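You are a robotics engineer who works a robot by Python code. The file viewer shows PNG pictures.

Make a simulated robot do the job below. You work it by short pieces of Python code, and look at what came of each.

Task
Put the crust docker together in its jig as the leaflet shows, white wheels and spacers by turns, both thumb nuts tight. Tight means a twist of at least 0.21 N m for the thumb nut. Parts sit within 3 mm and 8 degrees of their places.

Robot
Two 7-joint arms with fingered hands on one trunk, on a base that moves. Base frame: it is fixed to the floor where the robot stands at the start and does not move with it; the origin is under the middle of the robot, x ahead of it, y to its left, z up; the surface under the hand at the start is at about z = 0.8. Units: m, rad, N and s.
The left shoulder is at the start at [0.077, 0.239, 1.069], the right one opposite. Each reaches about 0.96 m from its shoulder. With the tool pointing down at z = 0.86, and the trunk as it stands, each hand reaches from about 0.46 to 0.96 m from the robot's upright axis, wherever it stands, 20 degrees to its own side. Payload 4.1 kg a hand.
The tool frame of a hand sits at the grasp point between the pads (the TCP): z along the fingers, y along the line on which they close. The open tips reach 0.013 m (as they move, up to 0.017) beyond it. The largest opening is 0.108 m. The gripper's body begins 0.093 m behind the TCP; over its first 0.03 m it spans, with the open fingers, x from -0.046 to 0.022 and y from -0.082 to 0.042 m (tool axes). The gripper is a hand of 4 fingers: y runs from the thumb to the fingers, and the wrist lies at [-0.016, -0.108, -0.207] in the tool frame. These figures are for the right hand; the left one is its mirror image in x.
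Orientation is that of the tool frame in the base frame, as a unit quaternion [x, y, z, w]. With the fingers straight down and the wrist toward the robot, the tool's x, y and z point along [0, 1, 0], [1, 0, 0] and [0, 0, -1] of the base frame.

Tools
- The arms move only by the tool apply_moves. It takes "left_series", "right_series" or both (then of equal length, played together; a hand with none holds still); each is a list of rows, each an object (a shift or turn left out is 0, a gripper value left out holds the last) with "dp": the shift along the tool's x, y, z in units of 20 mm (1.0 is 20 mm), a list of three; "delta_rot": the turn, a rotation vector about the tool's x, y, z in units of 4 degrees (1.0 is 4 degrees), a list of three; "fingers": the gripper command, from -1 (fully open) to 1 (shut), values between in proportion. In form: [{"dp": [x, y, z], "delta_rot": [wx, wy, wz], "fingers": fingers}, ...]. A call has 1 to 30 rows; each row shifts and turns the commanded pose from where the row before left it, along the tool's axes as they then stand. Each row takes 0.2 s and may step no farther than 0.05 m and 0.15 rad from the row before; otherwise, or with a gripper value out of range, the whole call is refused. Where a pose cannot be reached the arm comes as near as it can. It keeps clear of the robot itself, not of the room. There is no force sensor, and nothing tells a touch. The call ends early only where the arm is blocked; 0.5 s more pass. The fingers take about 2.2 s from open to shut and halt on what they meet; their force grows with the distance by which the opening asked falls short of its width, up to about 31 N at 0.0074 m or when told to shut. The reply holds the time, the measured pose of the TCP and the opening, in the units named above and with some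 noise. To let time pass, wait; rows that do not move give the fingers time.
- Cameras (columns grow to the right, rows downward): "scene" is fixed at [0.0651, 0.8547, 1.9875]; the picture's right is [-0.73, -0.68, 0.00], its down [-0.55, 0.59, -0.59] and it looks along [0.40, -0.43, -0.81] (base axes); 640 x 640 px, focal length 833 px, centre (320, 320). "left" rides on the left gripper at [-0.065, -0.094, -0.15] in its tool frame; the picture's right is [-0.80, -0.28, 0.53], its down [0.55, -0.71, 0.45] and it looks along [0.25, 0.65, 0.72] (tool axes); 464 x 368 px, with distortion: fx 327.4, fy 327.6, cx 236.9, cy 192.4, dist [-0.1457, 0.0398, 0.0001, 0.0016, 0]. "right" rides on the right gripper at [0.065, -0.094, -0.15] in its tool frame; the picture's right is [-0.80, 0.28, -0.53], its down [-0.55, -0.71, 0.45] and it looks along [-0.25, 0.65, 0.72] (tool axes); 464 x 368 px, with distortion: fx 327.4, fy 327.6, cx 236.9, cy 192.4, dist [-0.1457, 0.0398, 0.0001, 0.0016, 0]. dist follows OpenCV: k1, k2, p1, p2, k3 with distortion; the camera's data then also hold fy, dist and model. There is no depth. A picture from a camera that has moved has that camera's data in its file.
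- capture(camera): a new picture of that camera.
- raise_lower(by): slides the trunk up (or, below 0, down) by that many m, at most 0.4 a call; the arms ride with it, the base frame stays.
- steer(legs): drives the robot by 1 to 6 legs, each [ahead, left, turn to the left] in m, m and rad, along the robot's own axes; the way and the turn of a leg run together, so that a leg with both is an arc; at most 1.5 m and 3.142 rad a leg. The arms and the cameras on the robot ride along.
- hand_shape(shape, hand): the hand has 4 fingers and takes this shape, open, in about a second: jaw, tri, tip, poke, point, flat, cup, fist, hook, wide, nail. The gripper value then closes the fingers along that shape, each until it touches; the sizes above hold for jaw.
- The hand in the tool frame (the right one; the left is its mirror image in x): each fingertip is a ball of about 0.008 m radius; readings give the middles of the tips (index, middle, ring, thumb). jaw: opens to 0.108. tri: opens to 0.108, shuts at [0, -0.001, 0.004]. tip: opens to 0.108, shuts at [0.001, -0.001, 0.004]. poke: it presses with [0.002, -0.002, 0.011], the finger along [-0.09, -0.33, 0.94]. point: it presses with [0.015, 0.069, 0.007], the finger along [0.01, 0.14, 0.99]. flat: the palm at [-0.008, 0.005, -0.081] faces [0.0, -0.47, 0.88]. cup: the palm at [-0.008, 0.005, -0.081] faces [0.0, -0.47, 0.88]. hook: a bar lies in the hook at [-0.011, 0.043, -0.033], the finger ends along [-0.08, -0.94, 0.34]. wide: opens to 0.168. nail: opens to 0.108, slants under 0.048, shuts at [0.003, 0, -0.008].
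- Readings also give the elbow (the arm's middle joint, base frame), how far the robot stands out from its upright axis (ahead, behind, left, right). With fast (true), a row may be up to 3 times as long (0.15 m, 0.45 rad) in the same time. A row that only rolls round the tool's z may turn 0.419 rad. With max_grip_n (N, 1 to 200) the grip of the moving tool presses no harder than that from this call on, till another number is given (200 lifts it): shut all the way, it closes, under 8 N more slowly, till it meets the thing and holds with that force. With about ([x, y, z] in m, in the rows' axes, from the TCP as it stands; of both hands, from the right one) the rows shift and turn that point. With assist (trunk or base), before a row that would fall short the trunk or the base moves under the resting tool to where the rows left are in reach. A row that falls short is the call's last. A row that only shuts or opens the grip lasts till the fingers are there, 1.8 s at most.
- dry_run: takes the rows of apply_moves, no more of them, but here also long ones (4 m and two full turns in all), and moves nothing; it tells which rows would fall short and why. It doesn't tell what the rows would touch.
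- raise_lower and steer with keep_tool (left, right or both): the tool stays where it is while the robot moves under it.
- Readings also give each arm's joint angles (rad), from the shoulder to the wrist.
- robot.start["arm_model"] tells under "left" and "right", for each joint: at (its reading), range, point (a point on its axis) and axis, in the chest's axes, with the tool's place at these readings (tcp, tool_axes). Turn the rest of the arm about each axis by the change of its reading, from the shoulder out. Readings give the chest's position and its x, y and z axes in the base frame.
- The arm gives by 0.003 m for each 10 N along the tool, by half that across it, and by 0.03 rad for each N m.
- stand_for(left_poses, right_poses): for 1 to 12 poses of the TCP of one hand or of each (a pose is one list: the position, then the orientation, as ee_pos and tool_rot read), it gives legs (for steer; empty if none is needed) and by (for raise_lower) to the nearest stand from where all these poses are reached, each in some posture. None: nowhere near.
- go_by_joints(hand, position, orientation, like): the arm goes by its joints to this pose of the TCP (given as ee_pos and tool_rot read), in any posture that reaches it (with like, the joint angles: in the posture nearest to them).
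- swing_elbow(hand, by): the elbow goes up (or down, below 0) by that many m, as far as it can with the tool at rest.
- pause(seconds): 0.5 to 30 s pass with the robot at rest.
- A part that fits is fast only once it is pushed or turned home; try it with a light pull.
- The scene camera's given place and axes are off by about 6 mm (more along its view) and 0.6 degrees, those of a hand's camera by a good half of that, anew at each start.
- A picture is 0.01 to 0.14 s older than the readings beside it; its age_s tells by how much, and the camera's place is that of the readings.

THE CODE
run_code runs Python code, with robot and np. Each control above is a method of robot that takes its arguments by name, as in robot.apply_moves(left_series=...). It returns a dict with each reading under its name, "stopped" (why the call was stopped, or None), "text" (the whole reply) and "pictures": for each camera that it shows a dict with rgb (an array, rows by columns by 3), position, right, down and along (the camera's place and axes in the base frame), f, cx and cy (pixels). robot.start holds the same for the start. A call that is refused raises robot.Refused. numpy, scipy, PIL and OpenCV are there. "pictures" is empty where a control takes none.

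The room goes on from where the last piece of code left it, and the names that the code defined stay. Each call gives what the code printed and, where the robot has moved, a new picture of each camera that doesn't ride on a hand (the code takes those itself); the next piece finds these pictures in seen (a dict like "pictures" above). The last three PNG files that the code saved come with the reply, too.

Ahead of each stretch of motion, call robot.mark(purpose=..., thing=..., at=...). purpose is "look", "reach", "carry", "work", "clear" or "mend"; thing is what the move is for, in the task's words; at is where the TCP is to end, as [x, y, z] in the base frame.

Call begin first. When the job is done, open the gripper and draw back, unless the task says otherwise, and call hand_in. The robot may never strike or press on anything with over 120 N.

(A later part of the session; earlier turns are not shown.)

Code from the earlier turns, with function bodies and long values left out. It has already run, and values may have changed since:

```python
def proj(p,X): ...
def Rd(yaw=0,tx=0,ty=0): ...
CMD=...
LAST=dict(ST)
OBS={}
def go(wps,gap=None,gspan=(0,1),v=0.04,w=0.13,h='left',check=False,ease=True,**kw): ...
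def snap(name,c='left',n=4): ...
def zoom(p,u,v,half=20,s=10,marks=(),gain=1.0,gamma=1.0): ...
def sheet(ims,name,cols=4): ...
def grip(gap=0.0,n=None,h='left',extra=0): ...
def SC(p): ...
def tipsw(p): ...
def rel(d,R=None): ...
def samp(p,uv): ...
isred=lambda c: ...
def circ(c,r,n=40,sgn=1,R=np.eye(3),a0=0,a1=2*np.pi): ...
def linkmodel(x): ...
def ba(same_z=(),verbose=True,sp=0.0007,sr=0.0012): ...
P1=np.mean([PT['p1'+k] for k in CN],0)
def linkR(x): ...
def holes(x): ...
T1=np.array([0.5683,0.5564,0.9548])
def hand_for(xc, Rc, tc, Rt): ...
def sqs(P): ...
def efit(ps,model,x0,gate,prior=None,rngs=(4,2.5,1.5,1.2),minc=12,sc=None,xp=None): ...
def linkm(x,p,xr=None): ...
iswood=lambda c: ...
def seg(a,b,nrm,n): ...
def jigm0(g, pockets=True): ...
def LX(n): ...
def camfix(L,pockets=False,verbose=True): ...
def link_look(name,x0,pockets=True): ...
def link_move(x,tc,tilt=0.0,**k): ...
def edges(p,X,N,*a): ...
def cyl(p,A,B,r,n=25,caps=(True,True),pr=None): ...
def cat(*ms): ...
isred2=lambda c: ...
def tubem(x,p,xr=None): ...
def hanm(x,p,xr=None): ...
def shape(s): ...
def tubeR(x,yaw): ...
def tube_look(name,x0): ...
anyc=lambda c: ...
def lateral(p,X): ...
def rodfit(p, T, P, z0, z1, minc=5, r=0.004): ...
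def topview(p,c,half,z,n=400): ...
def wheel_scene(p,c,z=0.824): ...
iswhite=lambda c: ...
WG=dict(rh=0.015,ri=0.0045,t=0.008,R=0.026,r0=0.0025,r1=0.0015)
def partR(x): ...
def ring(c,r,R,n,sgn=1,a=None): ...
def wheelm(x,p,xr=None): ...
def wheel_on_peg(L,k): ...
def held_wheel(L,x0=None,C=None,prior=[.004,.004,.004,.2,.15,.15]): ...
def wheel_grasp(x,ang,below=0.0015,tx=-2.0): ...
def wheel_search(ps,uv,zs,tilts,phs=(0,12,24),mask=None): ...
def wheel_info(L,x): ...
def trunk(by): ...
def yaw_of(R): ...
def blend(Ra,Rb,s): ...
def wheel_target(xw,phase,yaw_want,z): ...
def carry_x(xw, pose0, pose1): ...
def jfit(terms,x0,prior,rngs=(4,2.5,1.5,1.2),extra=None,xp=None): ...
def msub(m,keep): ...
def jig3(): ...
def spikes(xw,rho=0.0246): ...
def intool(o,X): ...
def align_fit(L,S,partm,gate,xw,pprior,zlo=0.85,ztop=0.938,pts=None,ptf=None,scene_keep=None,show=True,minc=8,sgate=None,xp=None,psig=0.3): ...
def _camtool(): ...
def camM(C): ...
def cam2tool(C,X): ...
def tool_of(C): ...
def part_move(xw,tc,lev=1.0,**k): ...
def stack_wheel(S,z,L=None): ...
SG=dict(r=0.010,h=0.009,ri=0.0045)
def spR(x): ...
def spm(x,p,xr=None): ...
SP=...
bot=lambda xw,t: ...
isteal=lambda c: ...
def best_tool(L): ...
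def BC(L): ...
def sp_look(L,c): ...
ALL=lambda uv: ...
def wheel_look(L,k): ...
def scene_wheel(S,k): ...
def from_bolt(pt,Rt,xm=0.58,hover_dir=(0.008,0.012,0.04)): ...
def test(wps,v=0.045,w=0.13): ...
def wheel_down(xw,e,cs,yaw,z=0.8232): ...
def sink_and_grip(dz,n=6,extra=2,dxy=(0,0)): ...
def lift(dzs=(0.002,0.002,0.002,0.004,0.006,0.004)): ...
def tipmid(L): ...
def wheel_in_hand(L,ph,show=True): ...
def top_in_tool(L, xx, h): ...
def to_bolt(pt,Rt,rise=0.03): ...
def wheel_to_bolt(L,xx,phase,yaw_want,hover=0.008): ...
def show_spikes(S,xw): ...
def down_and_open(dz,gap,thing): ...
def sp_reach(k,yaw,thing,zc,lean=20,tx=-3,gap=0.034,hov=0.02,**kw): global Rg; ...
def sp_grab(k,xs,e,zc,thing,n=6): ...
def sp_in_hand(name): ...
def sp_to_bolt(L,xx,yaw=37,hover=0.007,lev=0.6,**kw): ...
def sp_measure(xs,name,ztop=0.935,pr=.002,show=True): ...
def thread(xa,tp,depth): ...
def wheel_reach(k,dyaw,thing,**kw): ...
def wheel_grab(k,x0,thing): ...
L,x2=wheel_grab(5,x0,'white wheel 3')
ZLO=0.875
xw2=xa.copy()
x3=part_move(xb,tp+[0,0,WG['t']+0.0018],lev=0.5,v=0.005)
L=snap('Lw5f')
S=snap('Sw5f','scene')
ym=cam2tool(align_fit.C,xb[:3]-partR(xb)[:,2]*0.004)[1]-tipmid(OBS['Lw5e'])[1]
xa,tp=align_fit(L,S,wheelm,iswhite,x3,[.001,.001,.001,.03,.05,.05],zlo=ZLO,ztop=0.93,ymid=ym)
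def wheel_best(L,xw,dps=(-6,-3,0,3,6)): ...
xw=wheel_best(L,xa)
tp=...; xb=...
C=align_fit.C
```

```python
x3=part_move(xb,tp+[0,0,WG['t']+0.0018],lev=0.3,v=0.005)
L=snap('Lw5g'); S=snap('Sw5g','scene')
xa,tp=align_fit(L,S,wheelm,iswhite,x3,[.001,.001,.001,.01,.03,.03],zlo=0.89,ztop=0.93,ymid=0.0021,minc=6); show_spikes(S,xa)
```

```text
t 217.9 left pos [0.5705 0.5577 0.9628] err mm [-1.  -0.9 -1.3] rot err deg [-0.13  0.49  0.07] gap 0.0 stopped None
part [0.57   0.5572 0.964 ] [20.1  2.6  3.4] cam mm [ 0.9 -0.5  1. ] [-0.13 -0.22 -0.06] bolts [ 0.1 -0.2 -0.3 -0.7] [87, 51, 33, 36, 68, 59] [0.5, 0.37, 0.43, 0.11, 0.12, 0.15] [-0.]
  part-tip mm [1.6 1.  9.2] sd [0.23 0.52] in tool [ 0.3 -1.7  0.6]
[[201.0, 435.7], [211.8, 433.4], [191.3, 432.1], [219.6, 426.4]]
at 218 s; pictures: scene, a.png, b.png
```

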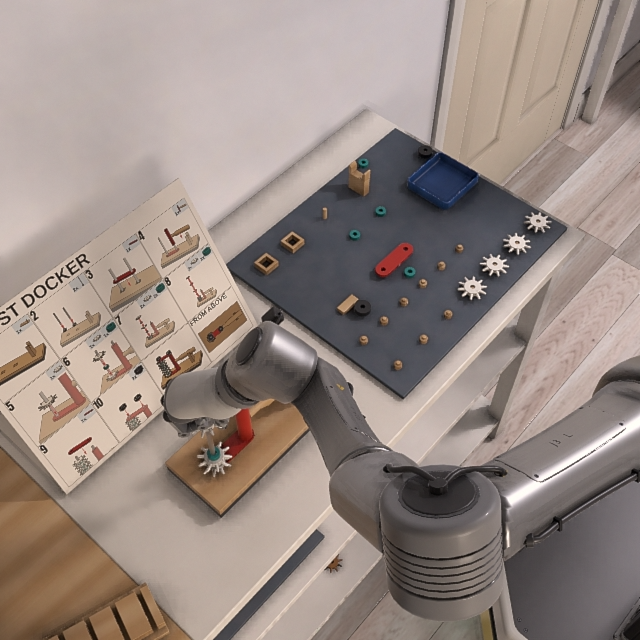

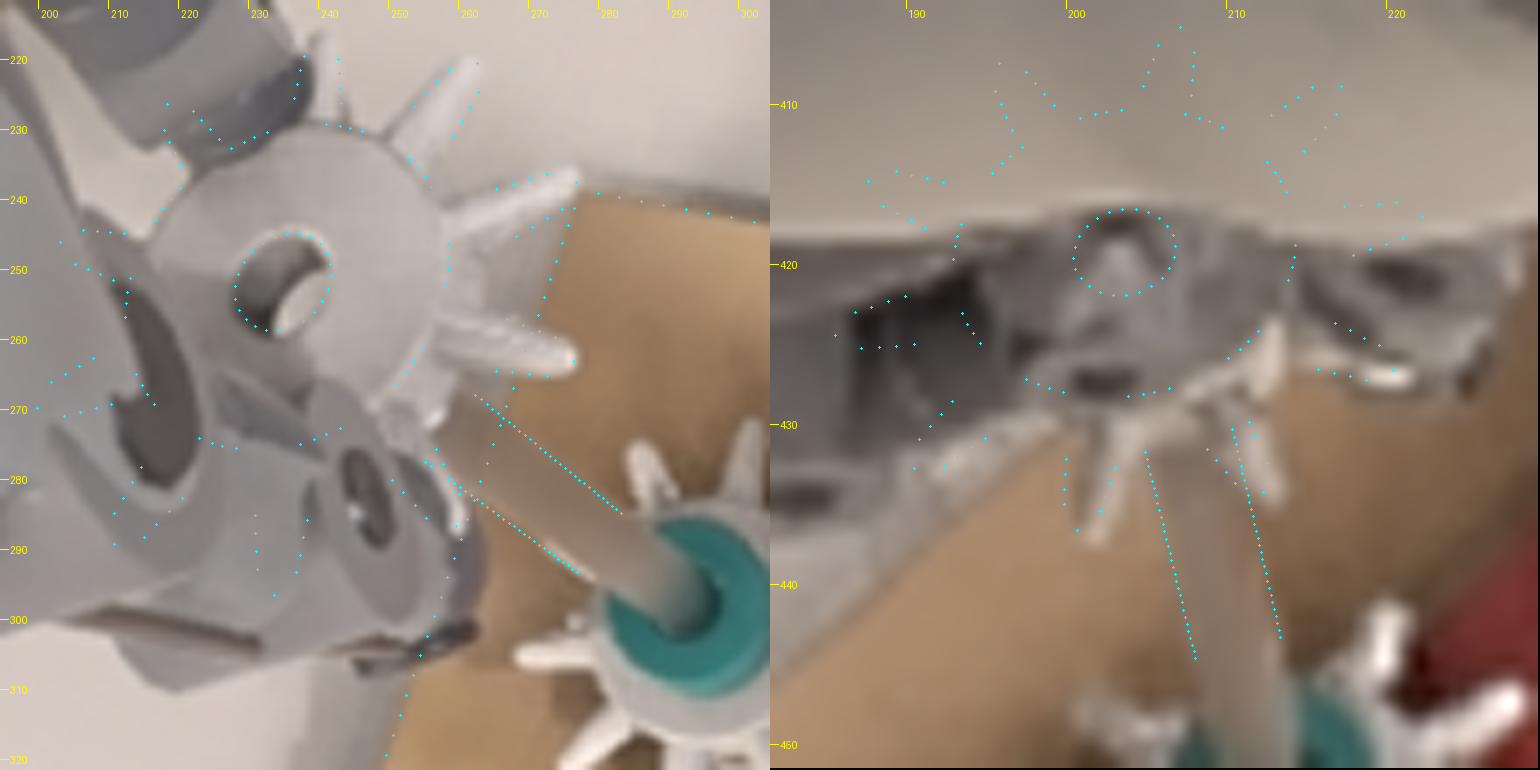

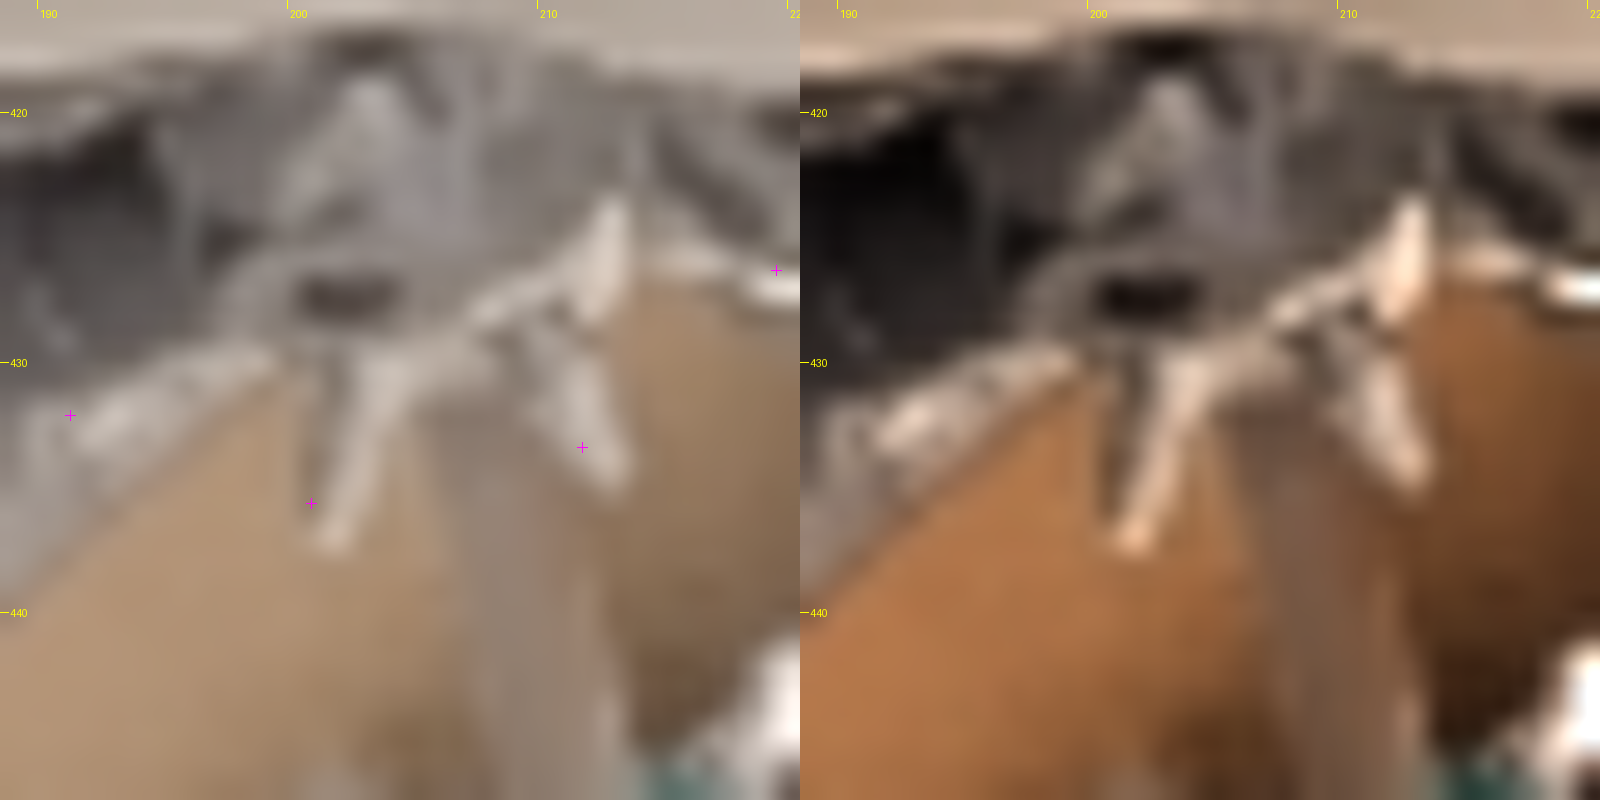

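```python
def via_cam(xw,C0,C1):
    Q=camM(C1)@camM(C0).T
    return carry_x(xw,(C0['position'],np.eye(3)),(C1['position'],Q))
xr=via_cam(x2,BC(OBS['Lw5d']),BC(L)); print(xr[:3],np.degrees(xr[3:]))
for nm,pts in(('w5f',[(204.5,435.8),(215.0,433.5)]),('w5g',[(201.8,436.7),(212.7,434.2)])):
    L_=OBS['L'+nm]; xr=via_cam(x2,BC(OBS['Lw5d']),BC(L_))
    xb,tp=align_fit(L_,OBS['S'+nm],wheelm,iswhite,xr,[.003,.003,.003,.015,.015,.015],zlo=0.89,ztop=0.93,pts=pts,ptf=spikes,minc=6)
```

```text
[0.5679 0.5558 0.9658] [21.7871 -0.2317  0.5749]
part [0.5668 0.5542 0.9653] [20.6  0.8  0.6] cam mm [ 0.6  0.8 -0.8] [-0.1  -0.4  -0.08] bolts [0.7 0.1 0.1 0.1] [77, 51, 37, 33, 71, 60] [0.25, 0.65, 0.47, 0.25, 0.16, 0.24] [-0.2 -0.2  0.1 -0.2]
  part-tip mm [-2.2 -2.3 10.5] sd [0.22 0.35] in tool [ 0.1 -2.9 -0.9]
part [0.5691 0.5571 0.9642] [20.5  0.2  0.5] cam mm [ 0.6  0.1 -0.1] [-0.1  -0.42  0.02] bolts [-0.2  0.  -0.7 -0.4] [79, 53, 32, 36, 69, 59] [0.26, 0.4, 0.35, 0.1, 0.16, 0.15] [-0.1 -0.3 -0.2 -0.1]
  part-tip mm [1.  0.7 9.4] sd [0.21 0.34] in tool [ 0.2 -2.6 -0.7]
at 218 s; pictures: a.png
```

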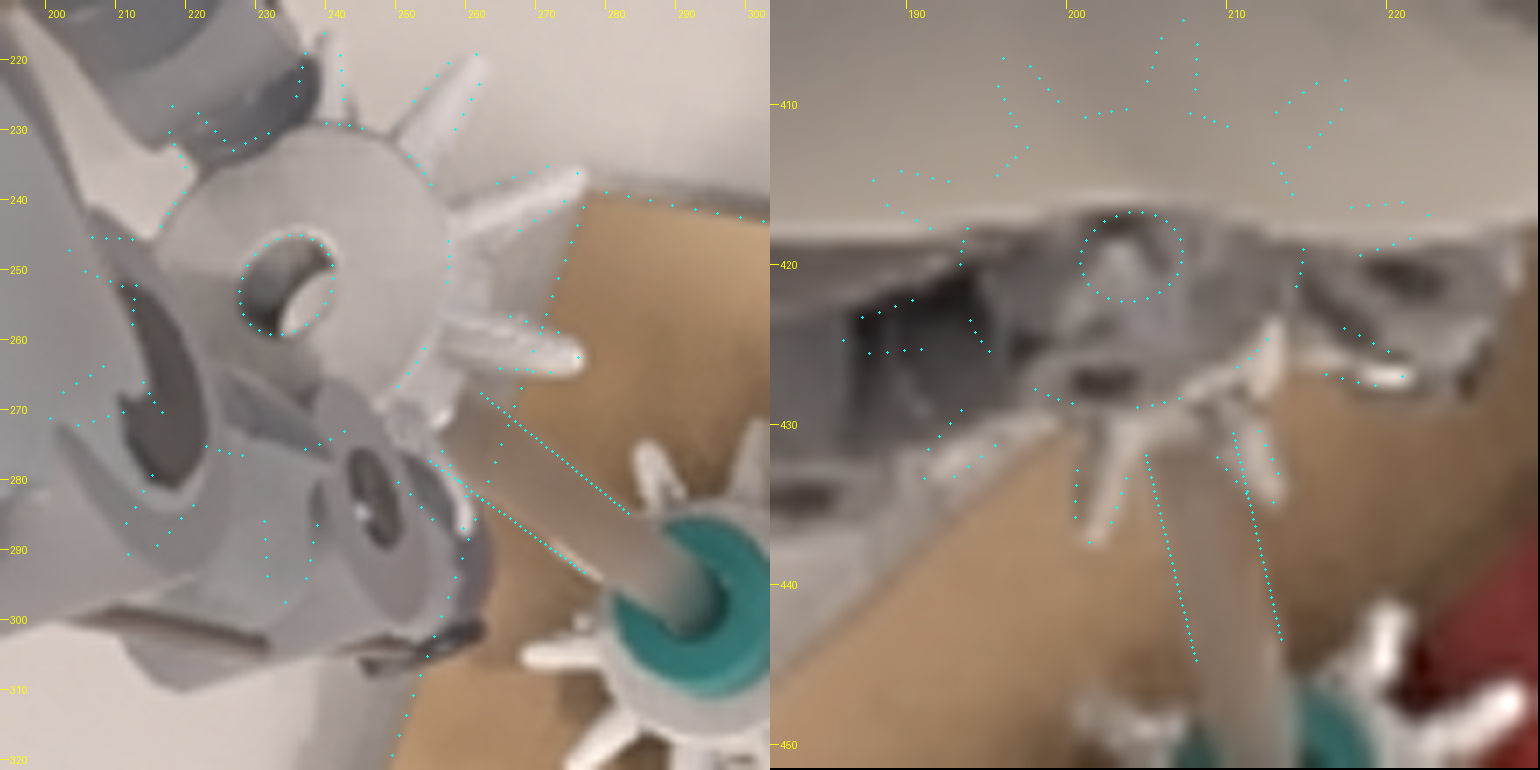

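```python
tp2=xb[:3]+[-0.00075,-0.00055,0]
x4=thread(xb,tp2,0.016)
L=snap('Lw5h'); S=snap('Sw5h','scene')
xa,tp=align_fit(L,S,wheelm,iswhite,x4,[.002,.002,.002,.03,.05,.05],zlo=0.885,ztop=0.915,ymid=0.0013,minc=6)
```

```text
t 219.4 left pos [0.5702 0.5582 0.9472] err mm [-0.6  0.2 -0.9] rot err deg [0.04 0.3  0.23] gap 0.0 stopped None
  tips [-0.0014, 0.017, 0.0065] [0.0017, -0.0247, 0.0053]
part [0.5684 0.5561 0.9495] [19.1  0.2  0.8] cam mm [ 1.4 -0.5  0.6] [-0.15 -0.33 -0.  ] bolts [ 1.2 -0.5 -0.1 -0.3] [76, 56, 30, 36, 64, 57] [0.25, 0.32, 0.59, 0.26, 0.13, 0.27] [0.1]
  part-tip mm [-1.2  0.2 -5.3] sd [0.27 0.63] in tool [-0.  -2.4 -1.1]
at 219 s; pictures: scene, a.png
```

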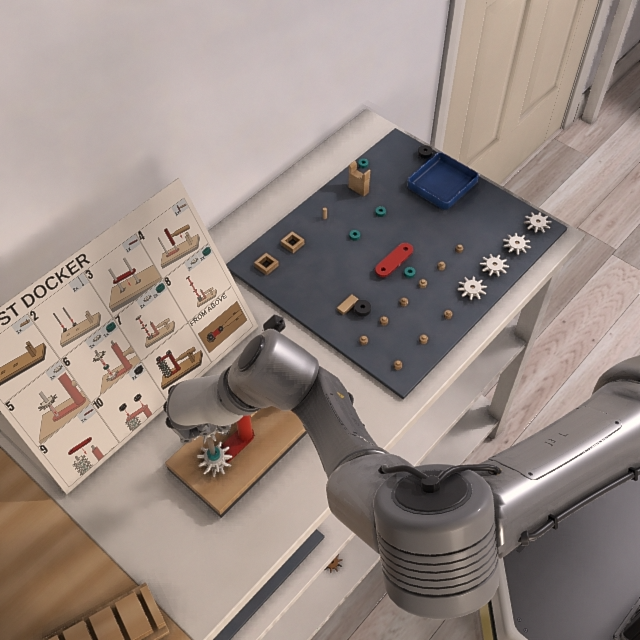

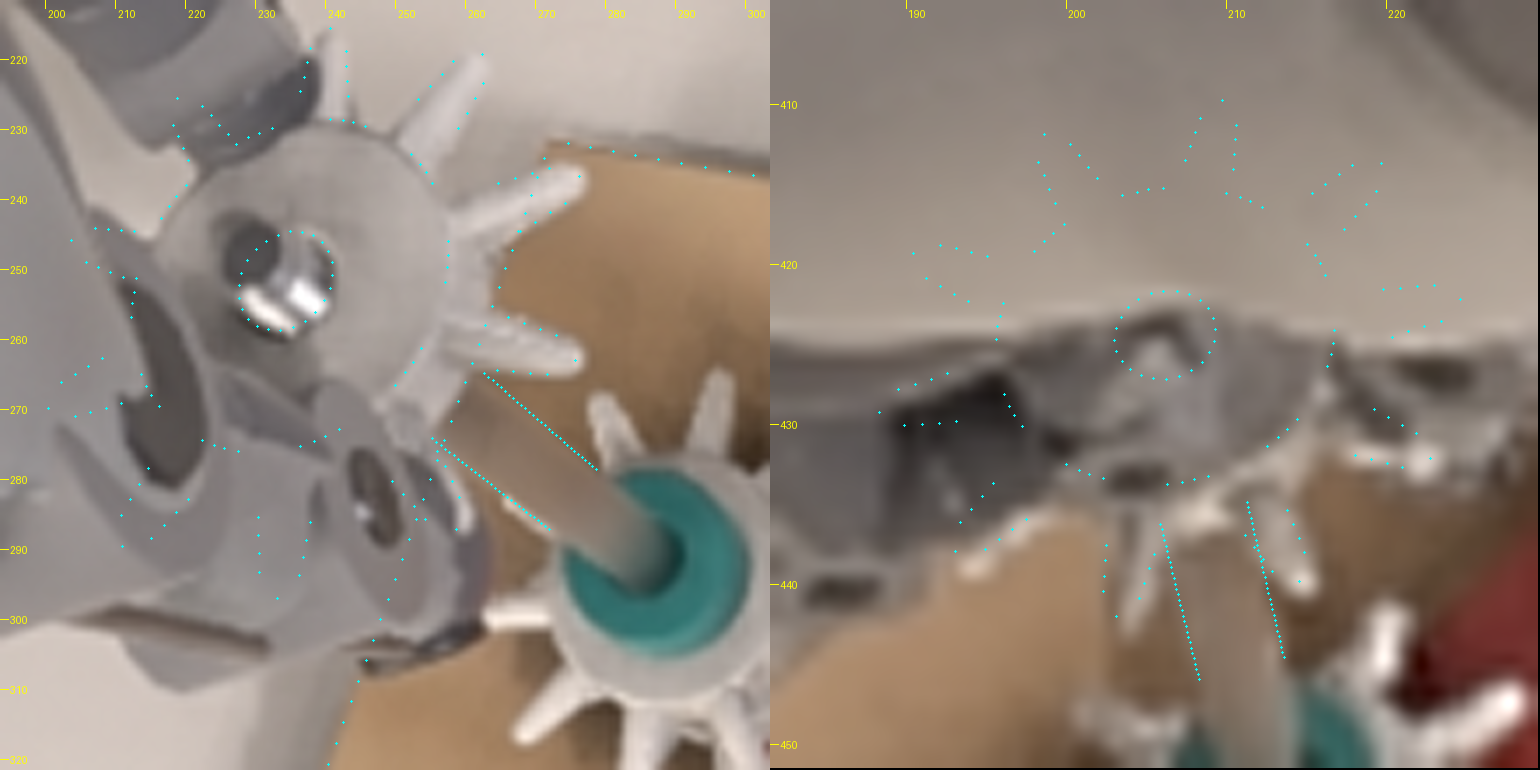

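```python
for nm,o in OBS.items():
    if o.get('cam')=='left' and o['rd'].get('left_shape')=='nail':
        t=o['rd']['left_fingertips']; print(nm,o['rd']['left_ee_pos'],o['cmd'][0].round(4),o['rd']['left_finger_gap'],t[0],t[3],t[1],t[2],o['cmd'][1][:,2].round(3))
```

```text
L27 [0.6682, 0.1262, 0.834] [0.6672 0.1257 0.834 ] 0.0368 [-0.0011, 0.0256, -0.0078] [0.001, -0.0256, -0.0088] [0.0101, -0.0041, -0.051] [0.0261, -0.008, -0.0598] [-0. -0. -1.]
L28 [0.6683, 0.1238, 0.8112] [0.6675 0.1258 0.8118] 0.0387 [-0.0007, 0.0266, -0.0088] [0.0008, -0.0276, -0.0086] [0.0098, -0.004, -0.0498] [0.0261, -0.008, -0.0598] [ 0.  0. -1.]
L29 [0.6677, 0.1242, 0.8129] [0.6675 0.1258 0.8118] 0.0231 [-0.0025, 0.0176, -0.0079] [0.0005, -0.0205, -0.0092] [0.0086, -0.0041, -0.0594] [0.0269, -0.0074, -0.0686] [ 0.  0. -1.]
L30 [0.6684, 0.126, 0.8437] [0.6675 0.1258 0.8438] 0.0225 [-0.0025, 0.0176, -0.0079] [0.0005, -0.0205, -0.0092] [0.0085, -0.003, -0.0624] [0.0272, -0.0059, -0.0691] [ 0.  0. -1.]
L31 [0.5702, 0.5206, 0.9696] [0.571  0.5222 0.9685] 0.0225 [-0.0025, 0.0176, -0.0079] [0.0007, -0.0184, -0.0094] [0.0085, -0.003, -0.0624] [0.0272, -0.0059, -0.0691] [ 0.023 -0.101 -0.995]
L32 [0.5689, 0.5227, 0.9598] [0.5681 0.5239 0.9595] 0.0225 [-0.0025, 0.0176, -0.0079] [0.0007, -0.0184, -0.0094] [0.0085, -0.003, -0.0624] [0.0272, -0.0059, -0.0691] [ 0.013 -0.143 -0.99 ]
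L33 [0.5676, 0.523, 0.9474] [0.5681 0.5235 0.9465] 0.0225 [-0.0025, 0.0176, -0.0079] [0.0007, -0.0184, -0.0094] [0.0085, -0.003, -0.0624] [0.0272, -0.0059, -0.0691] [ 0.013 -0.143 -0.99 ]
L34 [0.5684, 0.5223, 0.98] [0.5681 0.5237 0.9795] 0.0421 [-0.0009, 0.0289, -0.0077] [0.0012, -0.0288, -0.0089] [0.0082, -0.0042, -0.0511] [0.0267, -0.0077, -0.0605] [ 0.013 -0.143 -0.99 ]
L43 [0.4837, 0.2171, 0.8605] [0.4841 0.2191 0.86  ] 0.0527 [0.0005, 0.0307, -0.0052] [0.0025, -0.0318, -0.0068] [0.0094, -0.0047, -0.0516] [0.027, -0.0073, -0.0602] [ 0.  0. -1.]
L44 [0.4853, 0.2202, 0.8144] [0.4851 0.2223 0.8138] 0.0461 [0.0002, 0.0298, -0.0081] [0.0012, -0.0315, -0.0086] [0.0094, -0.0047, -0.0516] [0.0266, -0.0083, -0.0604] [ 0.  0. -1.]
L45 [0.4846, 0.2199, 0.8162] [0.4851 0.2223 0.8138] 0.0341 [-0.0007, 0.0228, -0.0063] [0.0002, -0.0285, -0.0085] [0.0094, -0.0047, -0.0516] [0.0266, -0.0083, -0.0604] [ 0.  0. -1.]
L46 [0.4863, 0.2212, 0.8429] [0.4851 0.2223 0.8418] 0.0102 [-0.0041, 0.0065, -0.0067] [0.0001, -0.0188, -0.0081] [0.0096, -0.0042, -0.0509] [0.0266, -0.0083, -0.0604] [ 0.  0. -1.]
L47 [0.4863, 0.2212, 0.8429] [0.4851 0.2223 0.8418] 0.0102 [-0.0041, 0.0065, -0.0067] [0.0001, -0.0188, -0.0081] [0.0096, -0.0042, -0.0509] [0.0266, -0.0083, -0.0604] [ 0.  0. -1.]
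at 219 s; pictures: none, as the robot has not moved
```

```python
go([rel([0,0,-0.010])],v=0.008)
robot.mark(purpose='clear',thing='white wheel 3',at=list(CMD['left'][0]+[0,0,0.05]))
shape('nail'); print(LAST['left_fingertips'])
S=snap('Sw5i','scene'); L=snap('Lw5i'); stack_wheel(S,0.8705)
sheet([zoom(S,212,445,40,10,gamma=.8),zoom(L,280,270,100,4,gamma=.8)],'a.png')
PINN=np.array([-0.0003,-0.0008,-0.0084])
for k,yaws in((3,(-65,-80,70)),(1,(0,20,37)),(2,(0,20)),(5,(0,-20,-40))):
  for yaw in yaws:
    Rg=Rd(yaw,1,15); pg=np.r_[SP[k][:2],0.8198]-Rg@PINN
    print(k,yaw,test(from_bolt(pg+[0,0,0.02],Rg)+[(pg,Rg)]))
```

```text
t 220.4 left pos [0.5701 0.5573 0.9446] err mm [-0.7 -0.7  6.5] rot err deg [ 0.27 -0.31  0.1 ] gap 0.0 stopped None
t 221.3 left pos [0.5692 0.5594 0.9368] err mm [-1.6  1.4 -1.3] rot err deg [0.05 0.04 0.08] gap 0.1025 stopped None
[[-0.0002, 0.0587, 0.0035], [0.0101, -0.0047, -0.0539], [0.0267, -0.0064, -0.0609], [0.008, -0.0573, 0.0035]]
stack wheel [0.5679 0.5564 0.8702] 20.4 (0.2, [126])
3 -65 (20, 'every row is in reach')
3 -80 (22, 'every row is in reach')
3 70 (16, 'every row is in reach')
1 0 (17, 'every row is in reach')
1 20 (17, 'every row is in reach')
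1 37 (17, 'every row is in reach')
2 0 (18, 'every row is in reach')
2 20 (18, 'every row is in reach')
5 0 (21, 'left hand would fall short: row 18, 19, 20 (row 18: the arm is stretched; short by 0.017 m and 0.017 rad; no clear posture reaches the last pose from here; it does with t')
5 -20 (22, 'left hand would fall short: row 20, 21, 22 (row 20: the arm is stretched; short by 0.011 m and 0.017 rad; the last pose is in reach with the trunk moved by -0.1 m; with a')
5 -40 (23, 'left hand would fall short: row 22, 23 (row 22: the arm is stretched; short by 0.017 m and 0.017 rad; the last pose is in reach with the trunk moved by -0.05 m; with assi')
at 221 s; pictures: scene, a.png
```

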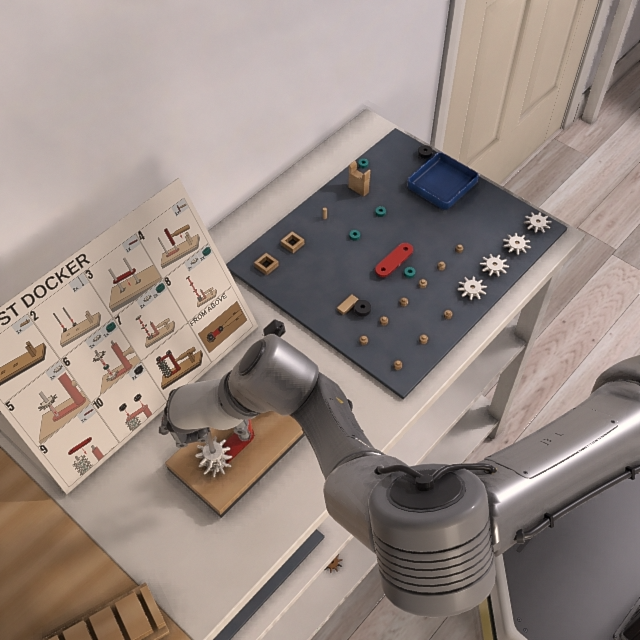

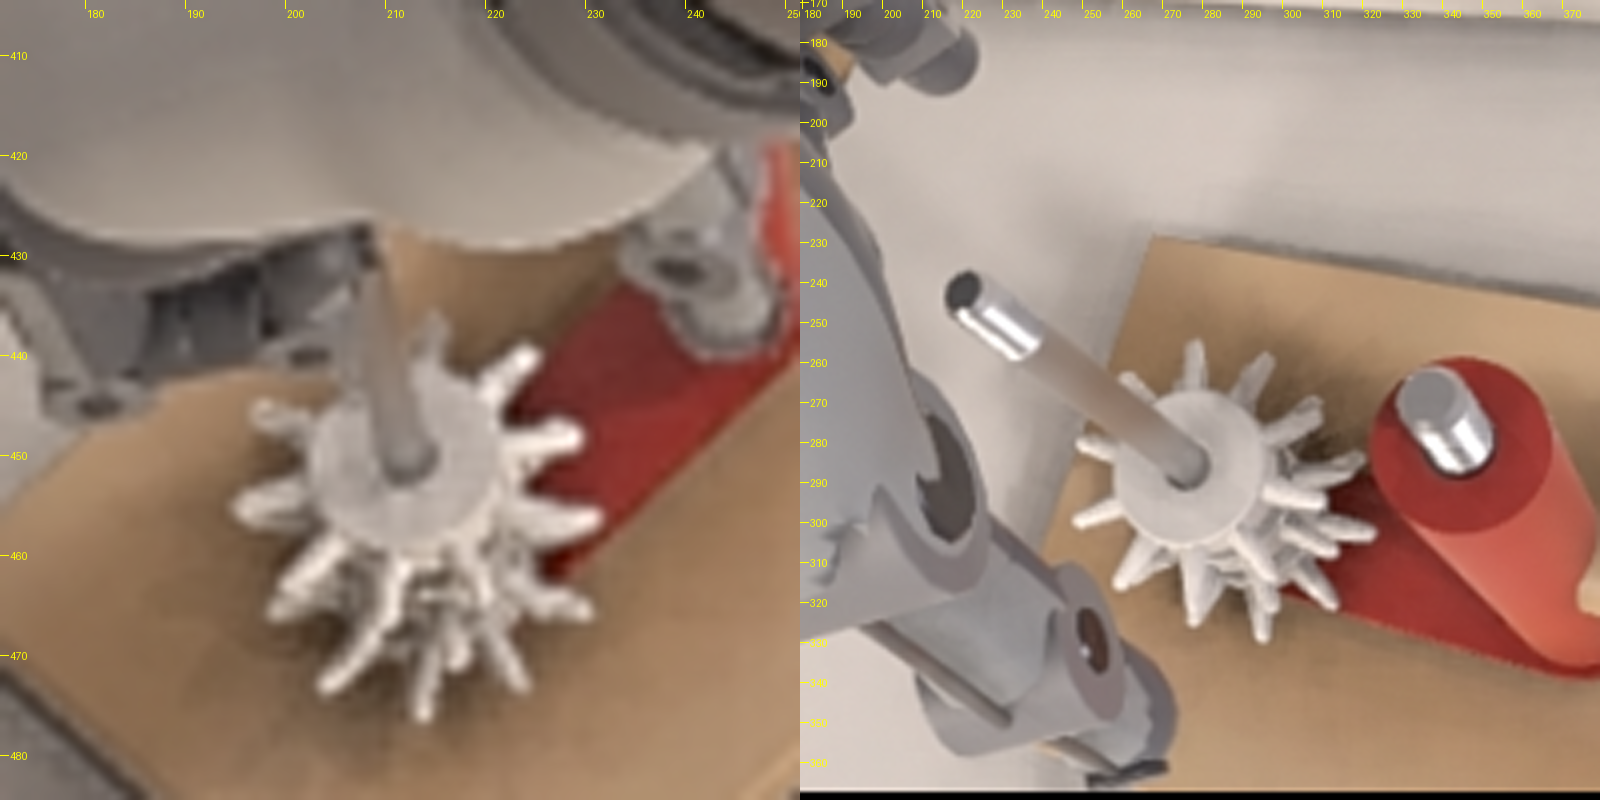

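```python
def spn_reach(k,yaw,thing,lean=15,tx=1,gap=0.031,hov=0.02,**kw):
    global Rg
    robot.mark(purpose='reach',thing=thing,at=[SP[k][0],SP[k][1],0.812])
    Rg=Rd(yaw,tx,lean); pg=np.r_[SP[k][:2],0.8198]-Rg@PINN
    go(from_bolt(pg+[0,0,hov],Rg,**kw),gap=gap,gspan=(0.25,0.85),v=0.045,w=0.13,check=True,max_grip_n=30)
    L=snap('Lsp%da'%k); xs,e=sp_look(L,SP[k]); C=BC(L); print(LAST['left_joint angles'],LAST['left_fingertips'])
    sheet([zoom(L,240,250,70,7,gamma=.8,marks=[proj(C,spm(xs,C)[0])]+list(proj(C,np.array(tipsw(L))[[0,3]])))],'a.png')
    return xs,e
xs,e=spn_reach(1,15,'spacer 3',xm=0.59)
```

```text
t 225.6 left pos [0.7277 0.059  0.8321] err mm [0.8 1.8 0.3] rot err deg [-0.18 -0.01  0.37] gap 0.0304 stopped None
spacer [0.725 0.053 0.821] 0.36 [66] cmd-best [-1.1 -1.4 -0.1]
[1.553, 0.428, -1.904, 1.463, 1.009, -1.271, 1.789] [[-0.0007, 0.0224, -0.0075], [0.0106, -0.0039, -0.051], [0.0268, -0.0081, -0.0593], [0.0001, -0.0233, -0.0091]]
at 226 s; pictures: scene, a.png
```

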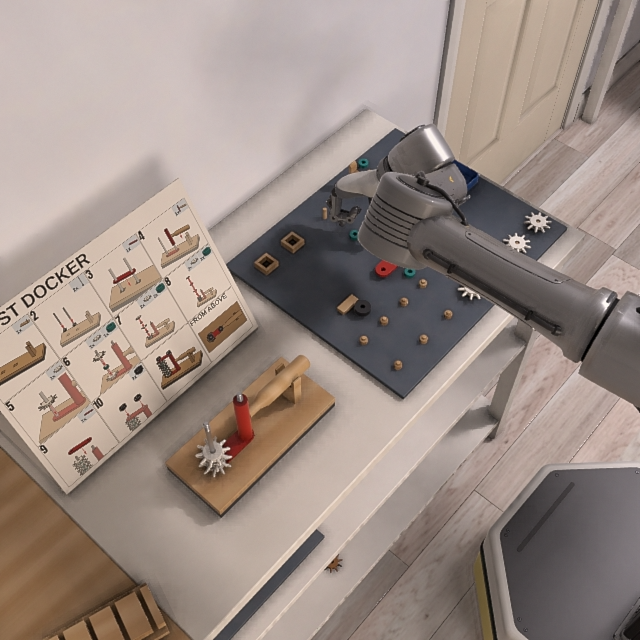

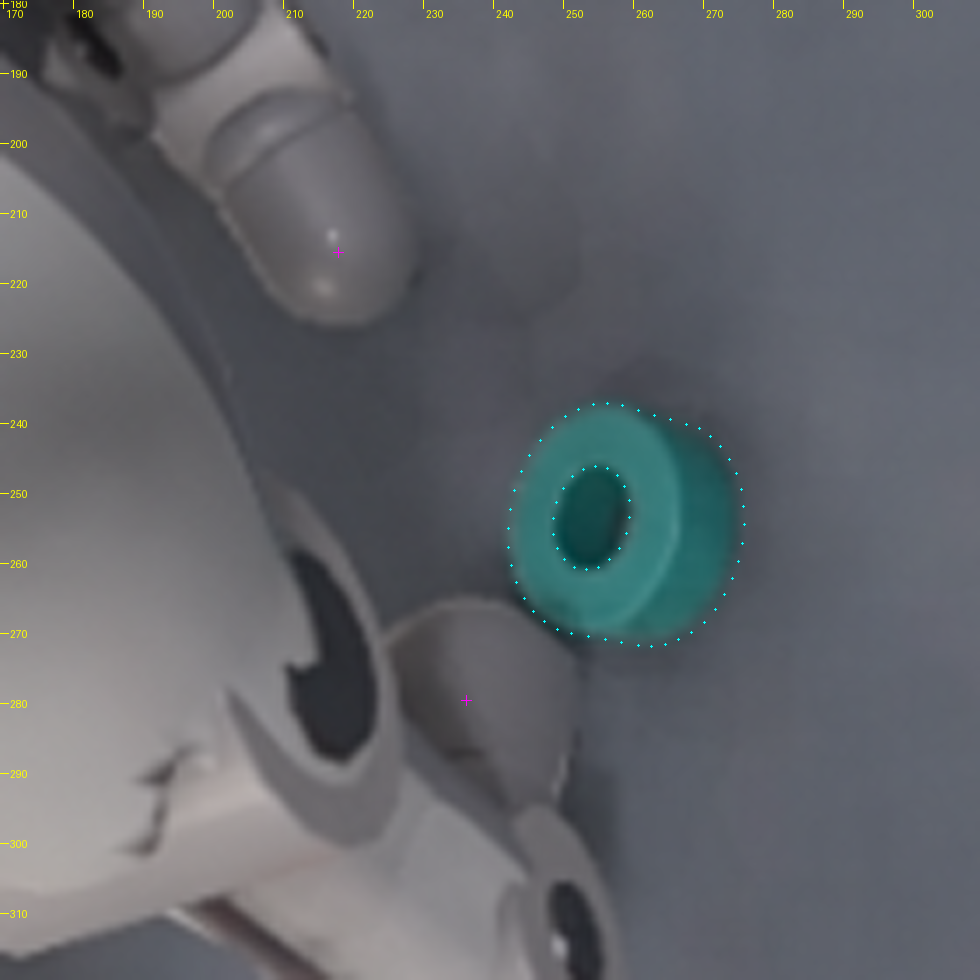

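```python
def spn_grab(k,xs,e,thing,zc=0.819,w=0.5):
    c=w*xs[:2]+(1-w)*SP[k][:2]; assert np.linalg.norm(xs[:2]-SP[k][:2])<0.005 and efit.n[0]>40
    pg=np.r_[c,zc]-Rg@PINN+np.r_[e[:2],0]
    go([(pg+[0,0,0.009],Rg),(pg,Rg)],v=0.008); print(LAST['left_fingertips'])
    L0=snap('Lsp%dg'%k)
    grip(0.0,n=5,extra=0)
    robot.mark(purpose='carry',thing=thing,at=[0.568,0.556,0.95])
    lift((0.004,0.008,0.006))
    return sp_in_hand('Lsp%db'%k)
L,xs=spn_grab(1,xs,e,'spacer 3')
sheet([zoom(OBS['Lsp1g'],230,245,45,9,gamma=.8)],'a.png')
```

```text
t 226.7 left pos [0.7269 0.0566 0.8126] err mm [2.  1.6 1.6] rot err deg [-0.1  -0.06  0.2 ] gap 0.0308 stopped None
[[-0.0011, 0.0229, -0.0081], [0.0106, -0.0039, -0.051], [0.0268, -0.0081, -0.0593], [0.0001, -0.0233, -0.0091]]
t 228.2 left pos [0.7267 0.0569 0.8122] err mm [1.8 1.9 1.2] rot err deg [-0.12  0.1   0.22] gap 0.0162 stopped None
  tips [[-0.0018, 0.0161, -0.0074], [0.0091, -0.0043, -0.0569], [0.0264, -0.0078, -0.0643], [-0.0004, -0.0151, -0.0092]]
t 229.3 left pos [0.7263 0.0556 0.8286] err mm [ 1.4  0.6 -0.4] rot err deg [-0.12  0.1   0.22] gap 0.0138 stopped None
  tips [-0.0018, 0.0146, -0.0076] [-0.0007, -0.0138, -0.0091]
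held [0.7282 0.0575 0.8293] [  9.4 -16.5] 0.18 [42] top in tool [ 1.3  2.6 -0.2] by tips [-1.  -1.  -5.5] tipmid [-1.2  0.4 -8.4]
at 229 s; pictures: scene, b.png, a.png
```

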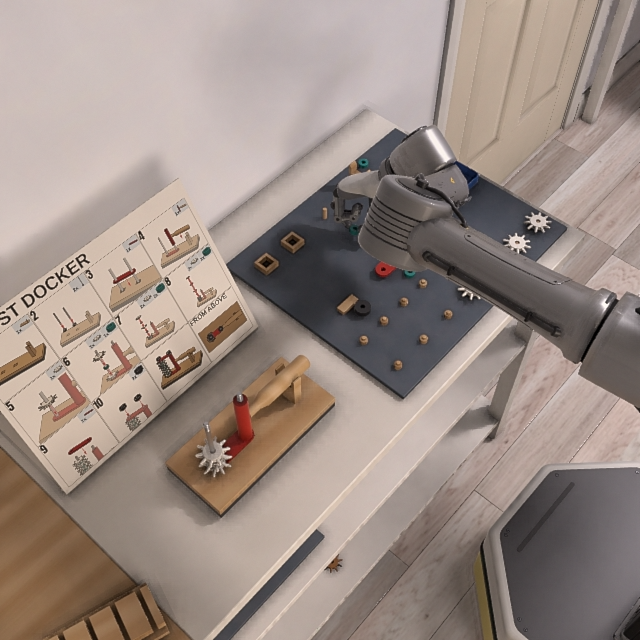

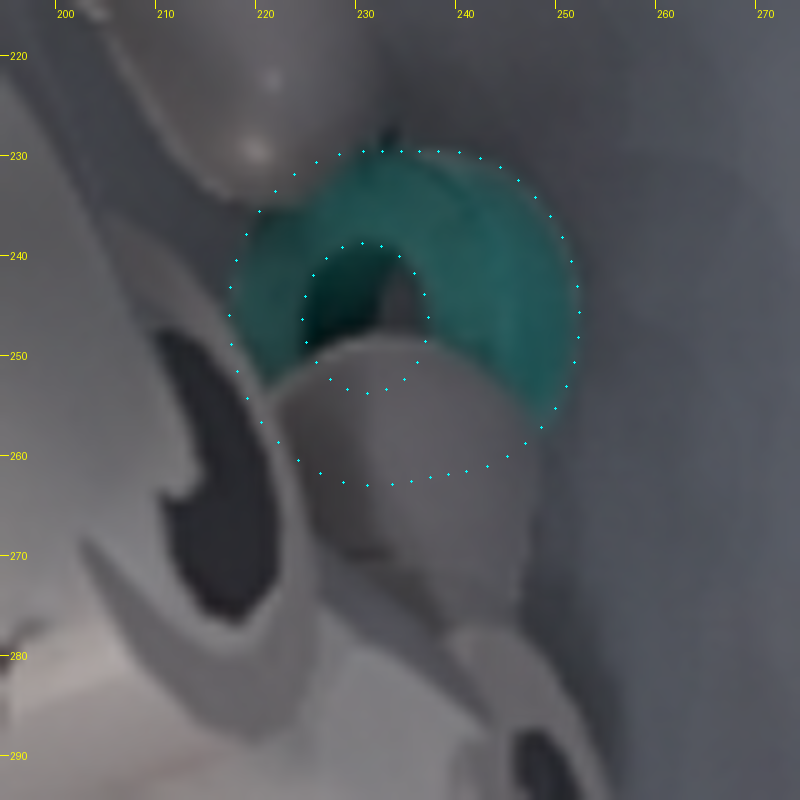

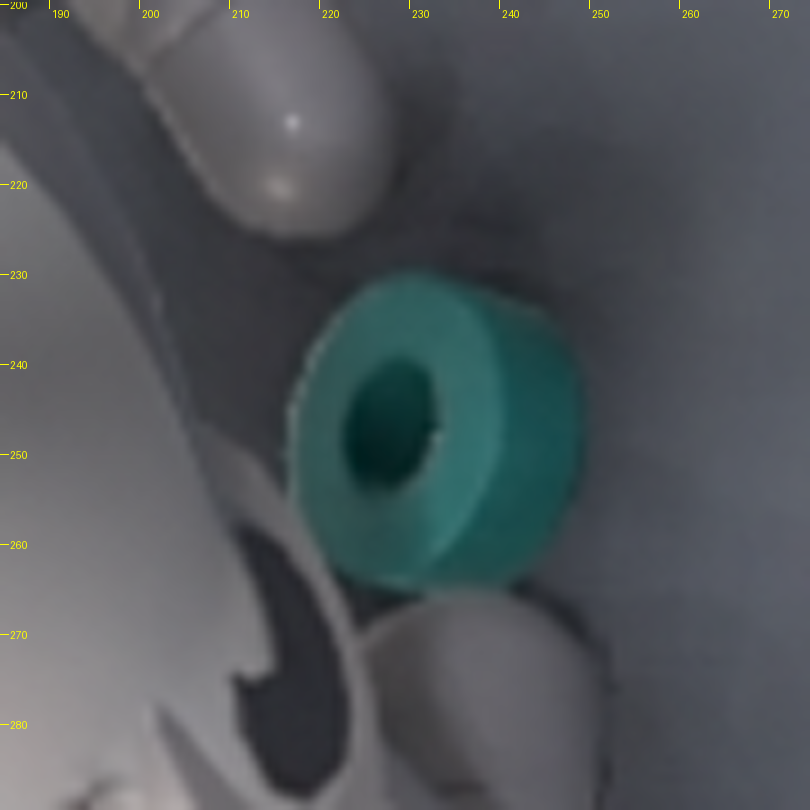

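```python
S=snap('Ssp1b','scene',n=6); D=SC(S); C=BC(L)
xj=efit([C,D],spm,xs,isteal,prior=[.005,.005,.005,.2,.2],rngs=(4,2,1.2),minc=6); print(xj[:3],np.degrees(xj[3:]),efit.rms,efit.n,cam2tool(C,xj[:3]))
sheet([zoom(L,233,243,28,14,gamma=.6,gain=1.3),zoom(S,*proj(D,xs[:3]),20,20,gamma=.7,marks=[proj(D,spm(xj,D)[0])])],'a.png')
print(np.array(tipsw(L))[[0,3]])
```

```text
[0.7262 0.0537 0.8336] [  6.9328 -10.56  ] 0.26 [39, 50] [-0.0006 -0.0004 -0.0051]
[[0.7415 0.056  0.8352]
 [0.714  0.0491 0.8375]]
at 229 s; pictures: a.png
```

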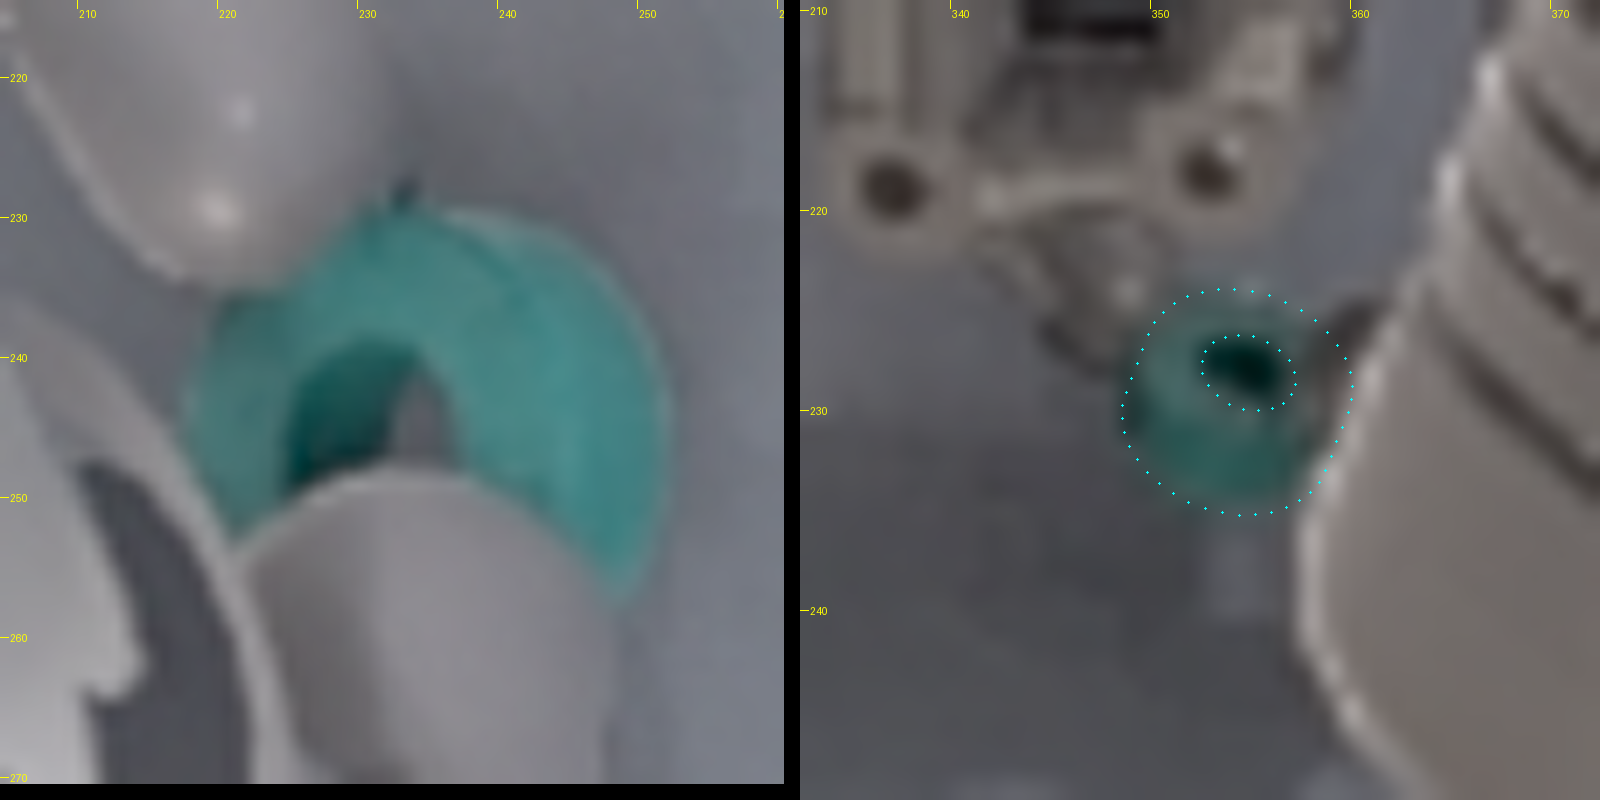

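```python
ET1=np.array([0.0003,-0.001,-0.0005])
xs=sp_to_bolt(L,xj,lev=1.0,hover=0.008)
ZLO=0.885
L=snap('Lsp1c'); S=snap('Ssp1c','scene'); print(LAST['left_fingertips'])
xa,tp=align_fit(L,S,spm,isteal,xs,[.003,.003,.003,.15,.15],zlo=ZLO,ztop=0.935,scene_keep=ALL)
```

```text
t 233.8 left pos [0.566  0.5557 0.9666] err mm [-1.1 -0.7  0.8] rot err deg [ 0.07 -0.36 -0.03] gap 0.0105 stopped None
[[-0.0026, 0.0139, -0.0072], [0.0091, -0.0038, -0.0581], [0.027, -0.0061, -0.0675], [-0.0008, -0.0144, -0.0082]]
part [0.5681 0.5562 0.9694] [ 2.2 -5.2] cam mm [ 0.2 -1.3  1.4] [-0.11 -0.29  0.  ] bolts [ 0.8  0.2 -0.2 -1.3] [34, 58, 25, 36, 82, 58, 45] [0.22, 0.44, 0.5, 0.17, 0.15, 0.29, 0.17] 
  part-tip mm [-1.  -0.4 14.6] sd [0.23 0.36] in tool [ 0.4  0.5 -2.1]
at 234 s; pictures: scene, a.png
```

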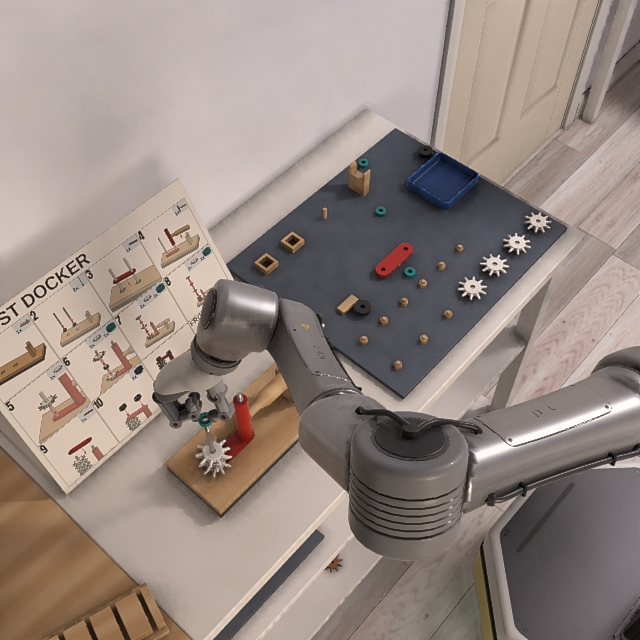

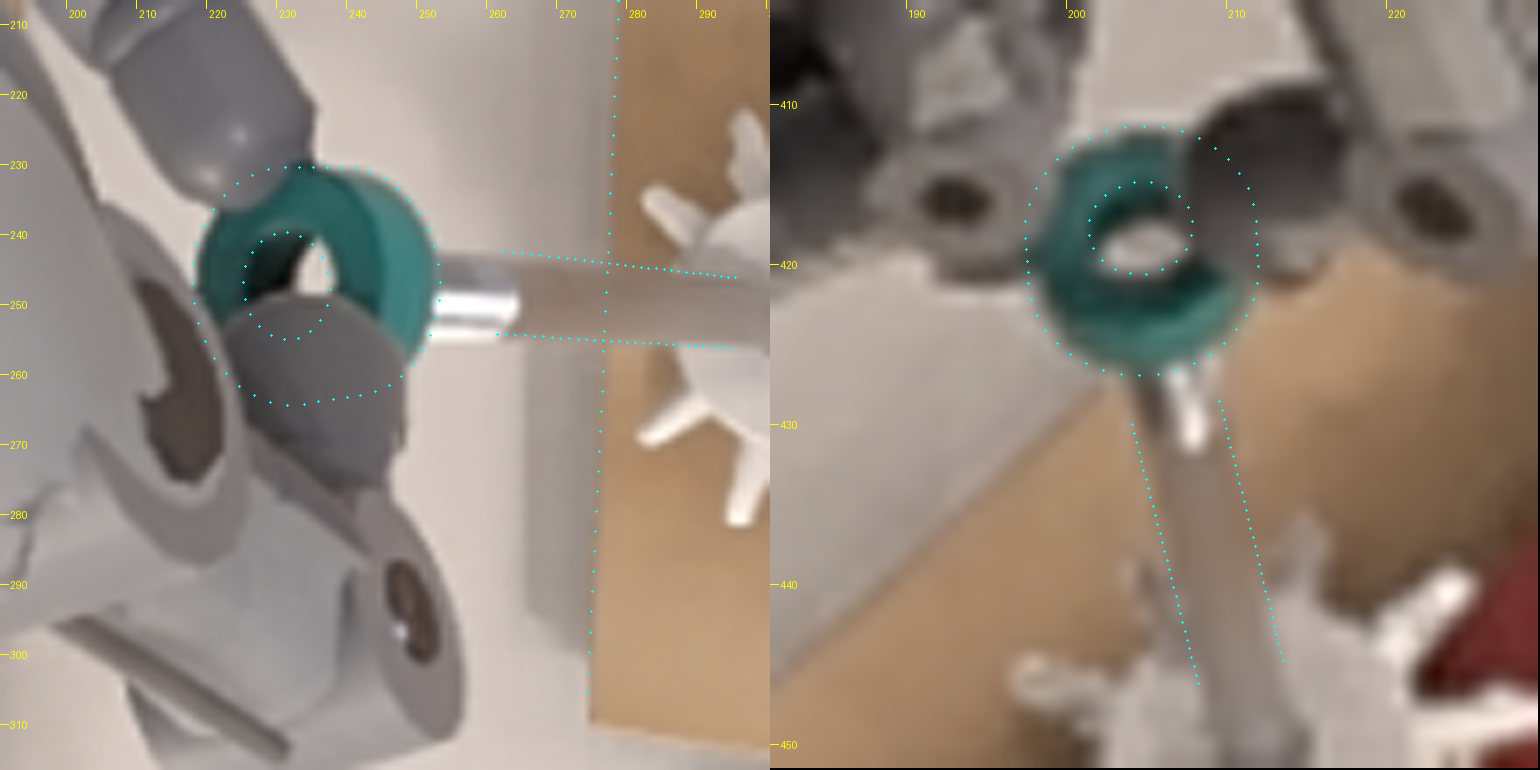

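```python
xs=part_move(xa,0.5*(tp+T1)+[0,0,SG['h']+0.0018],lev=0.7,v=0.005)
L=snap('Lsp1d'); S=snap('Ssp1d','scene'); print(LAST['left_fingertips'])
xa,tp=align_fit(L,S,spm,isteal,xs,[.002,.002,.002,.07,.07],zlo=ZLO,ztop=0.935,scene_keep=ALL)
```

```text
t 234.5 left pos [0.5678 0.5565 0.9607] err mm [ 0.3 -0.1 -1. ] rot err deg [-0.17  0.08  0.12] gap 0.0105 stopped None
[[-0.0026, 0.0139, -0.0072], [0.0091, -0.0038, -0.0581], [0.027, -0.0061, -0.0675], [-0.0008, -0.0144, -0.0082]]
part [0.569  0.5561 0.9638] [ 1.1 -4.7] cam mm [-0.1 -0.1  1.8] [ 0.02 -0.26 -0.08] bolts [ 1.1 -0.  -0.1 -1.2] [31, 53, 23, 36, 83, 58, 44] [0.22, 0.24, 0.61, 0.1, 0.13, 0.26, 0.19] 
  part-tip mm [-0.4 -0.3  9. ] sd [0.25 0.37] in tool [ 0.3  0.2 -2.4]
at 234 s; pictures: scene, a.png
```

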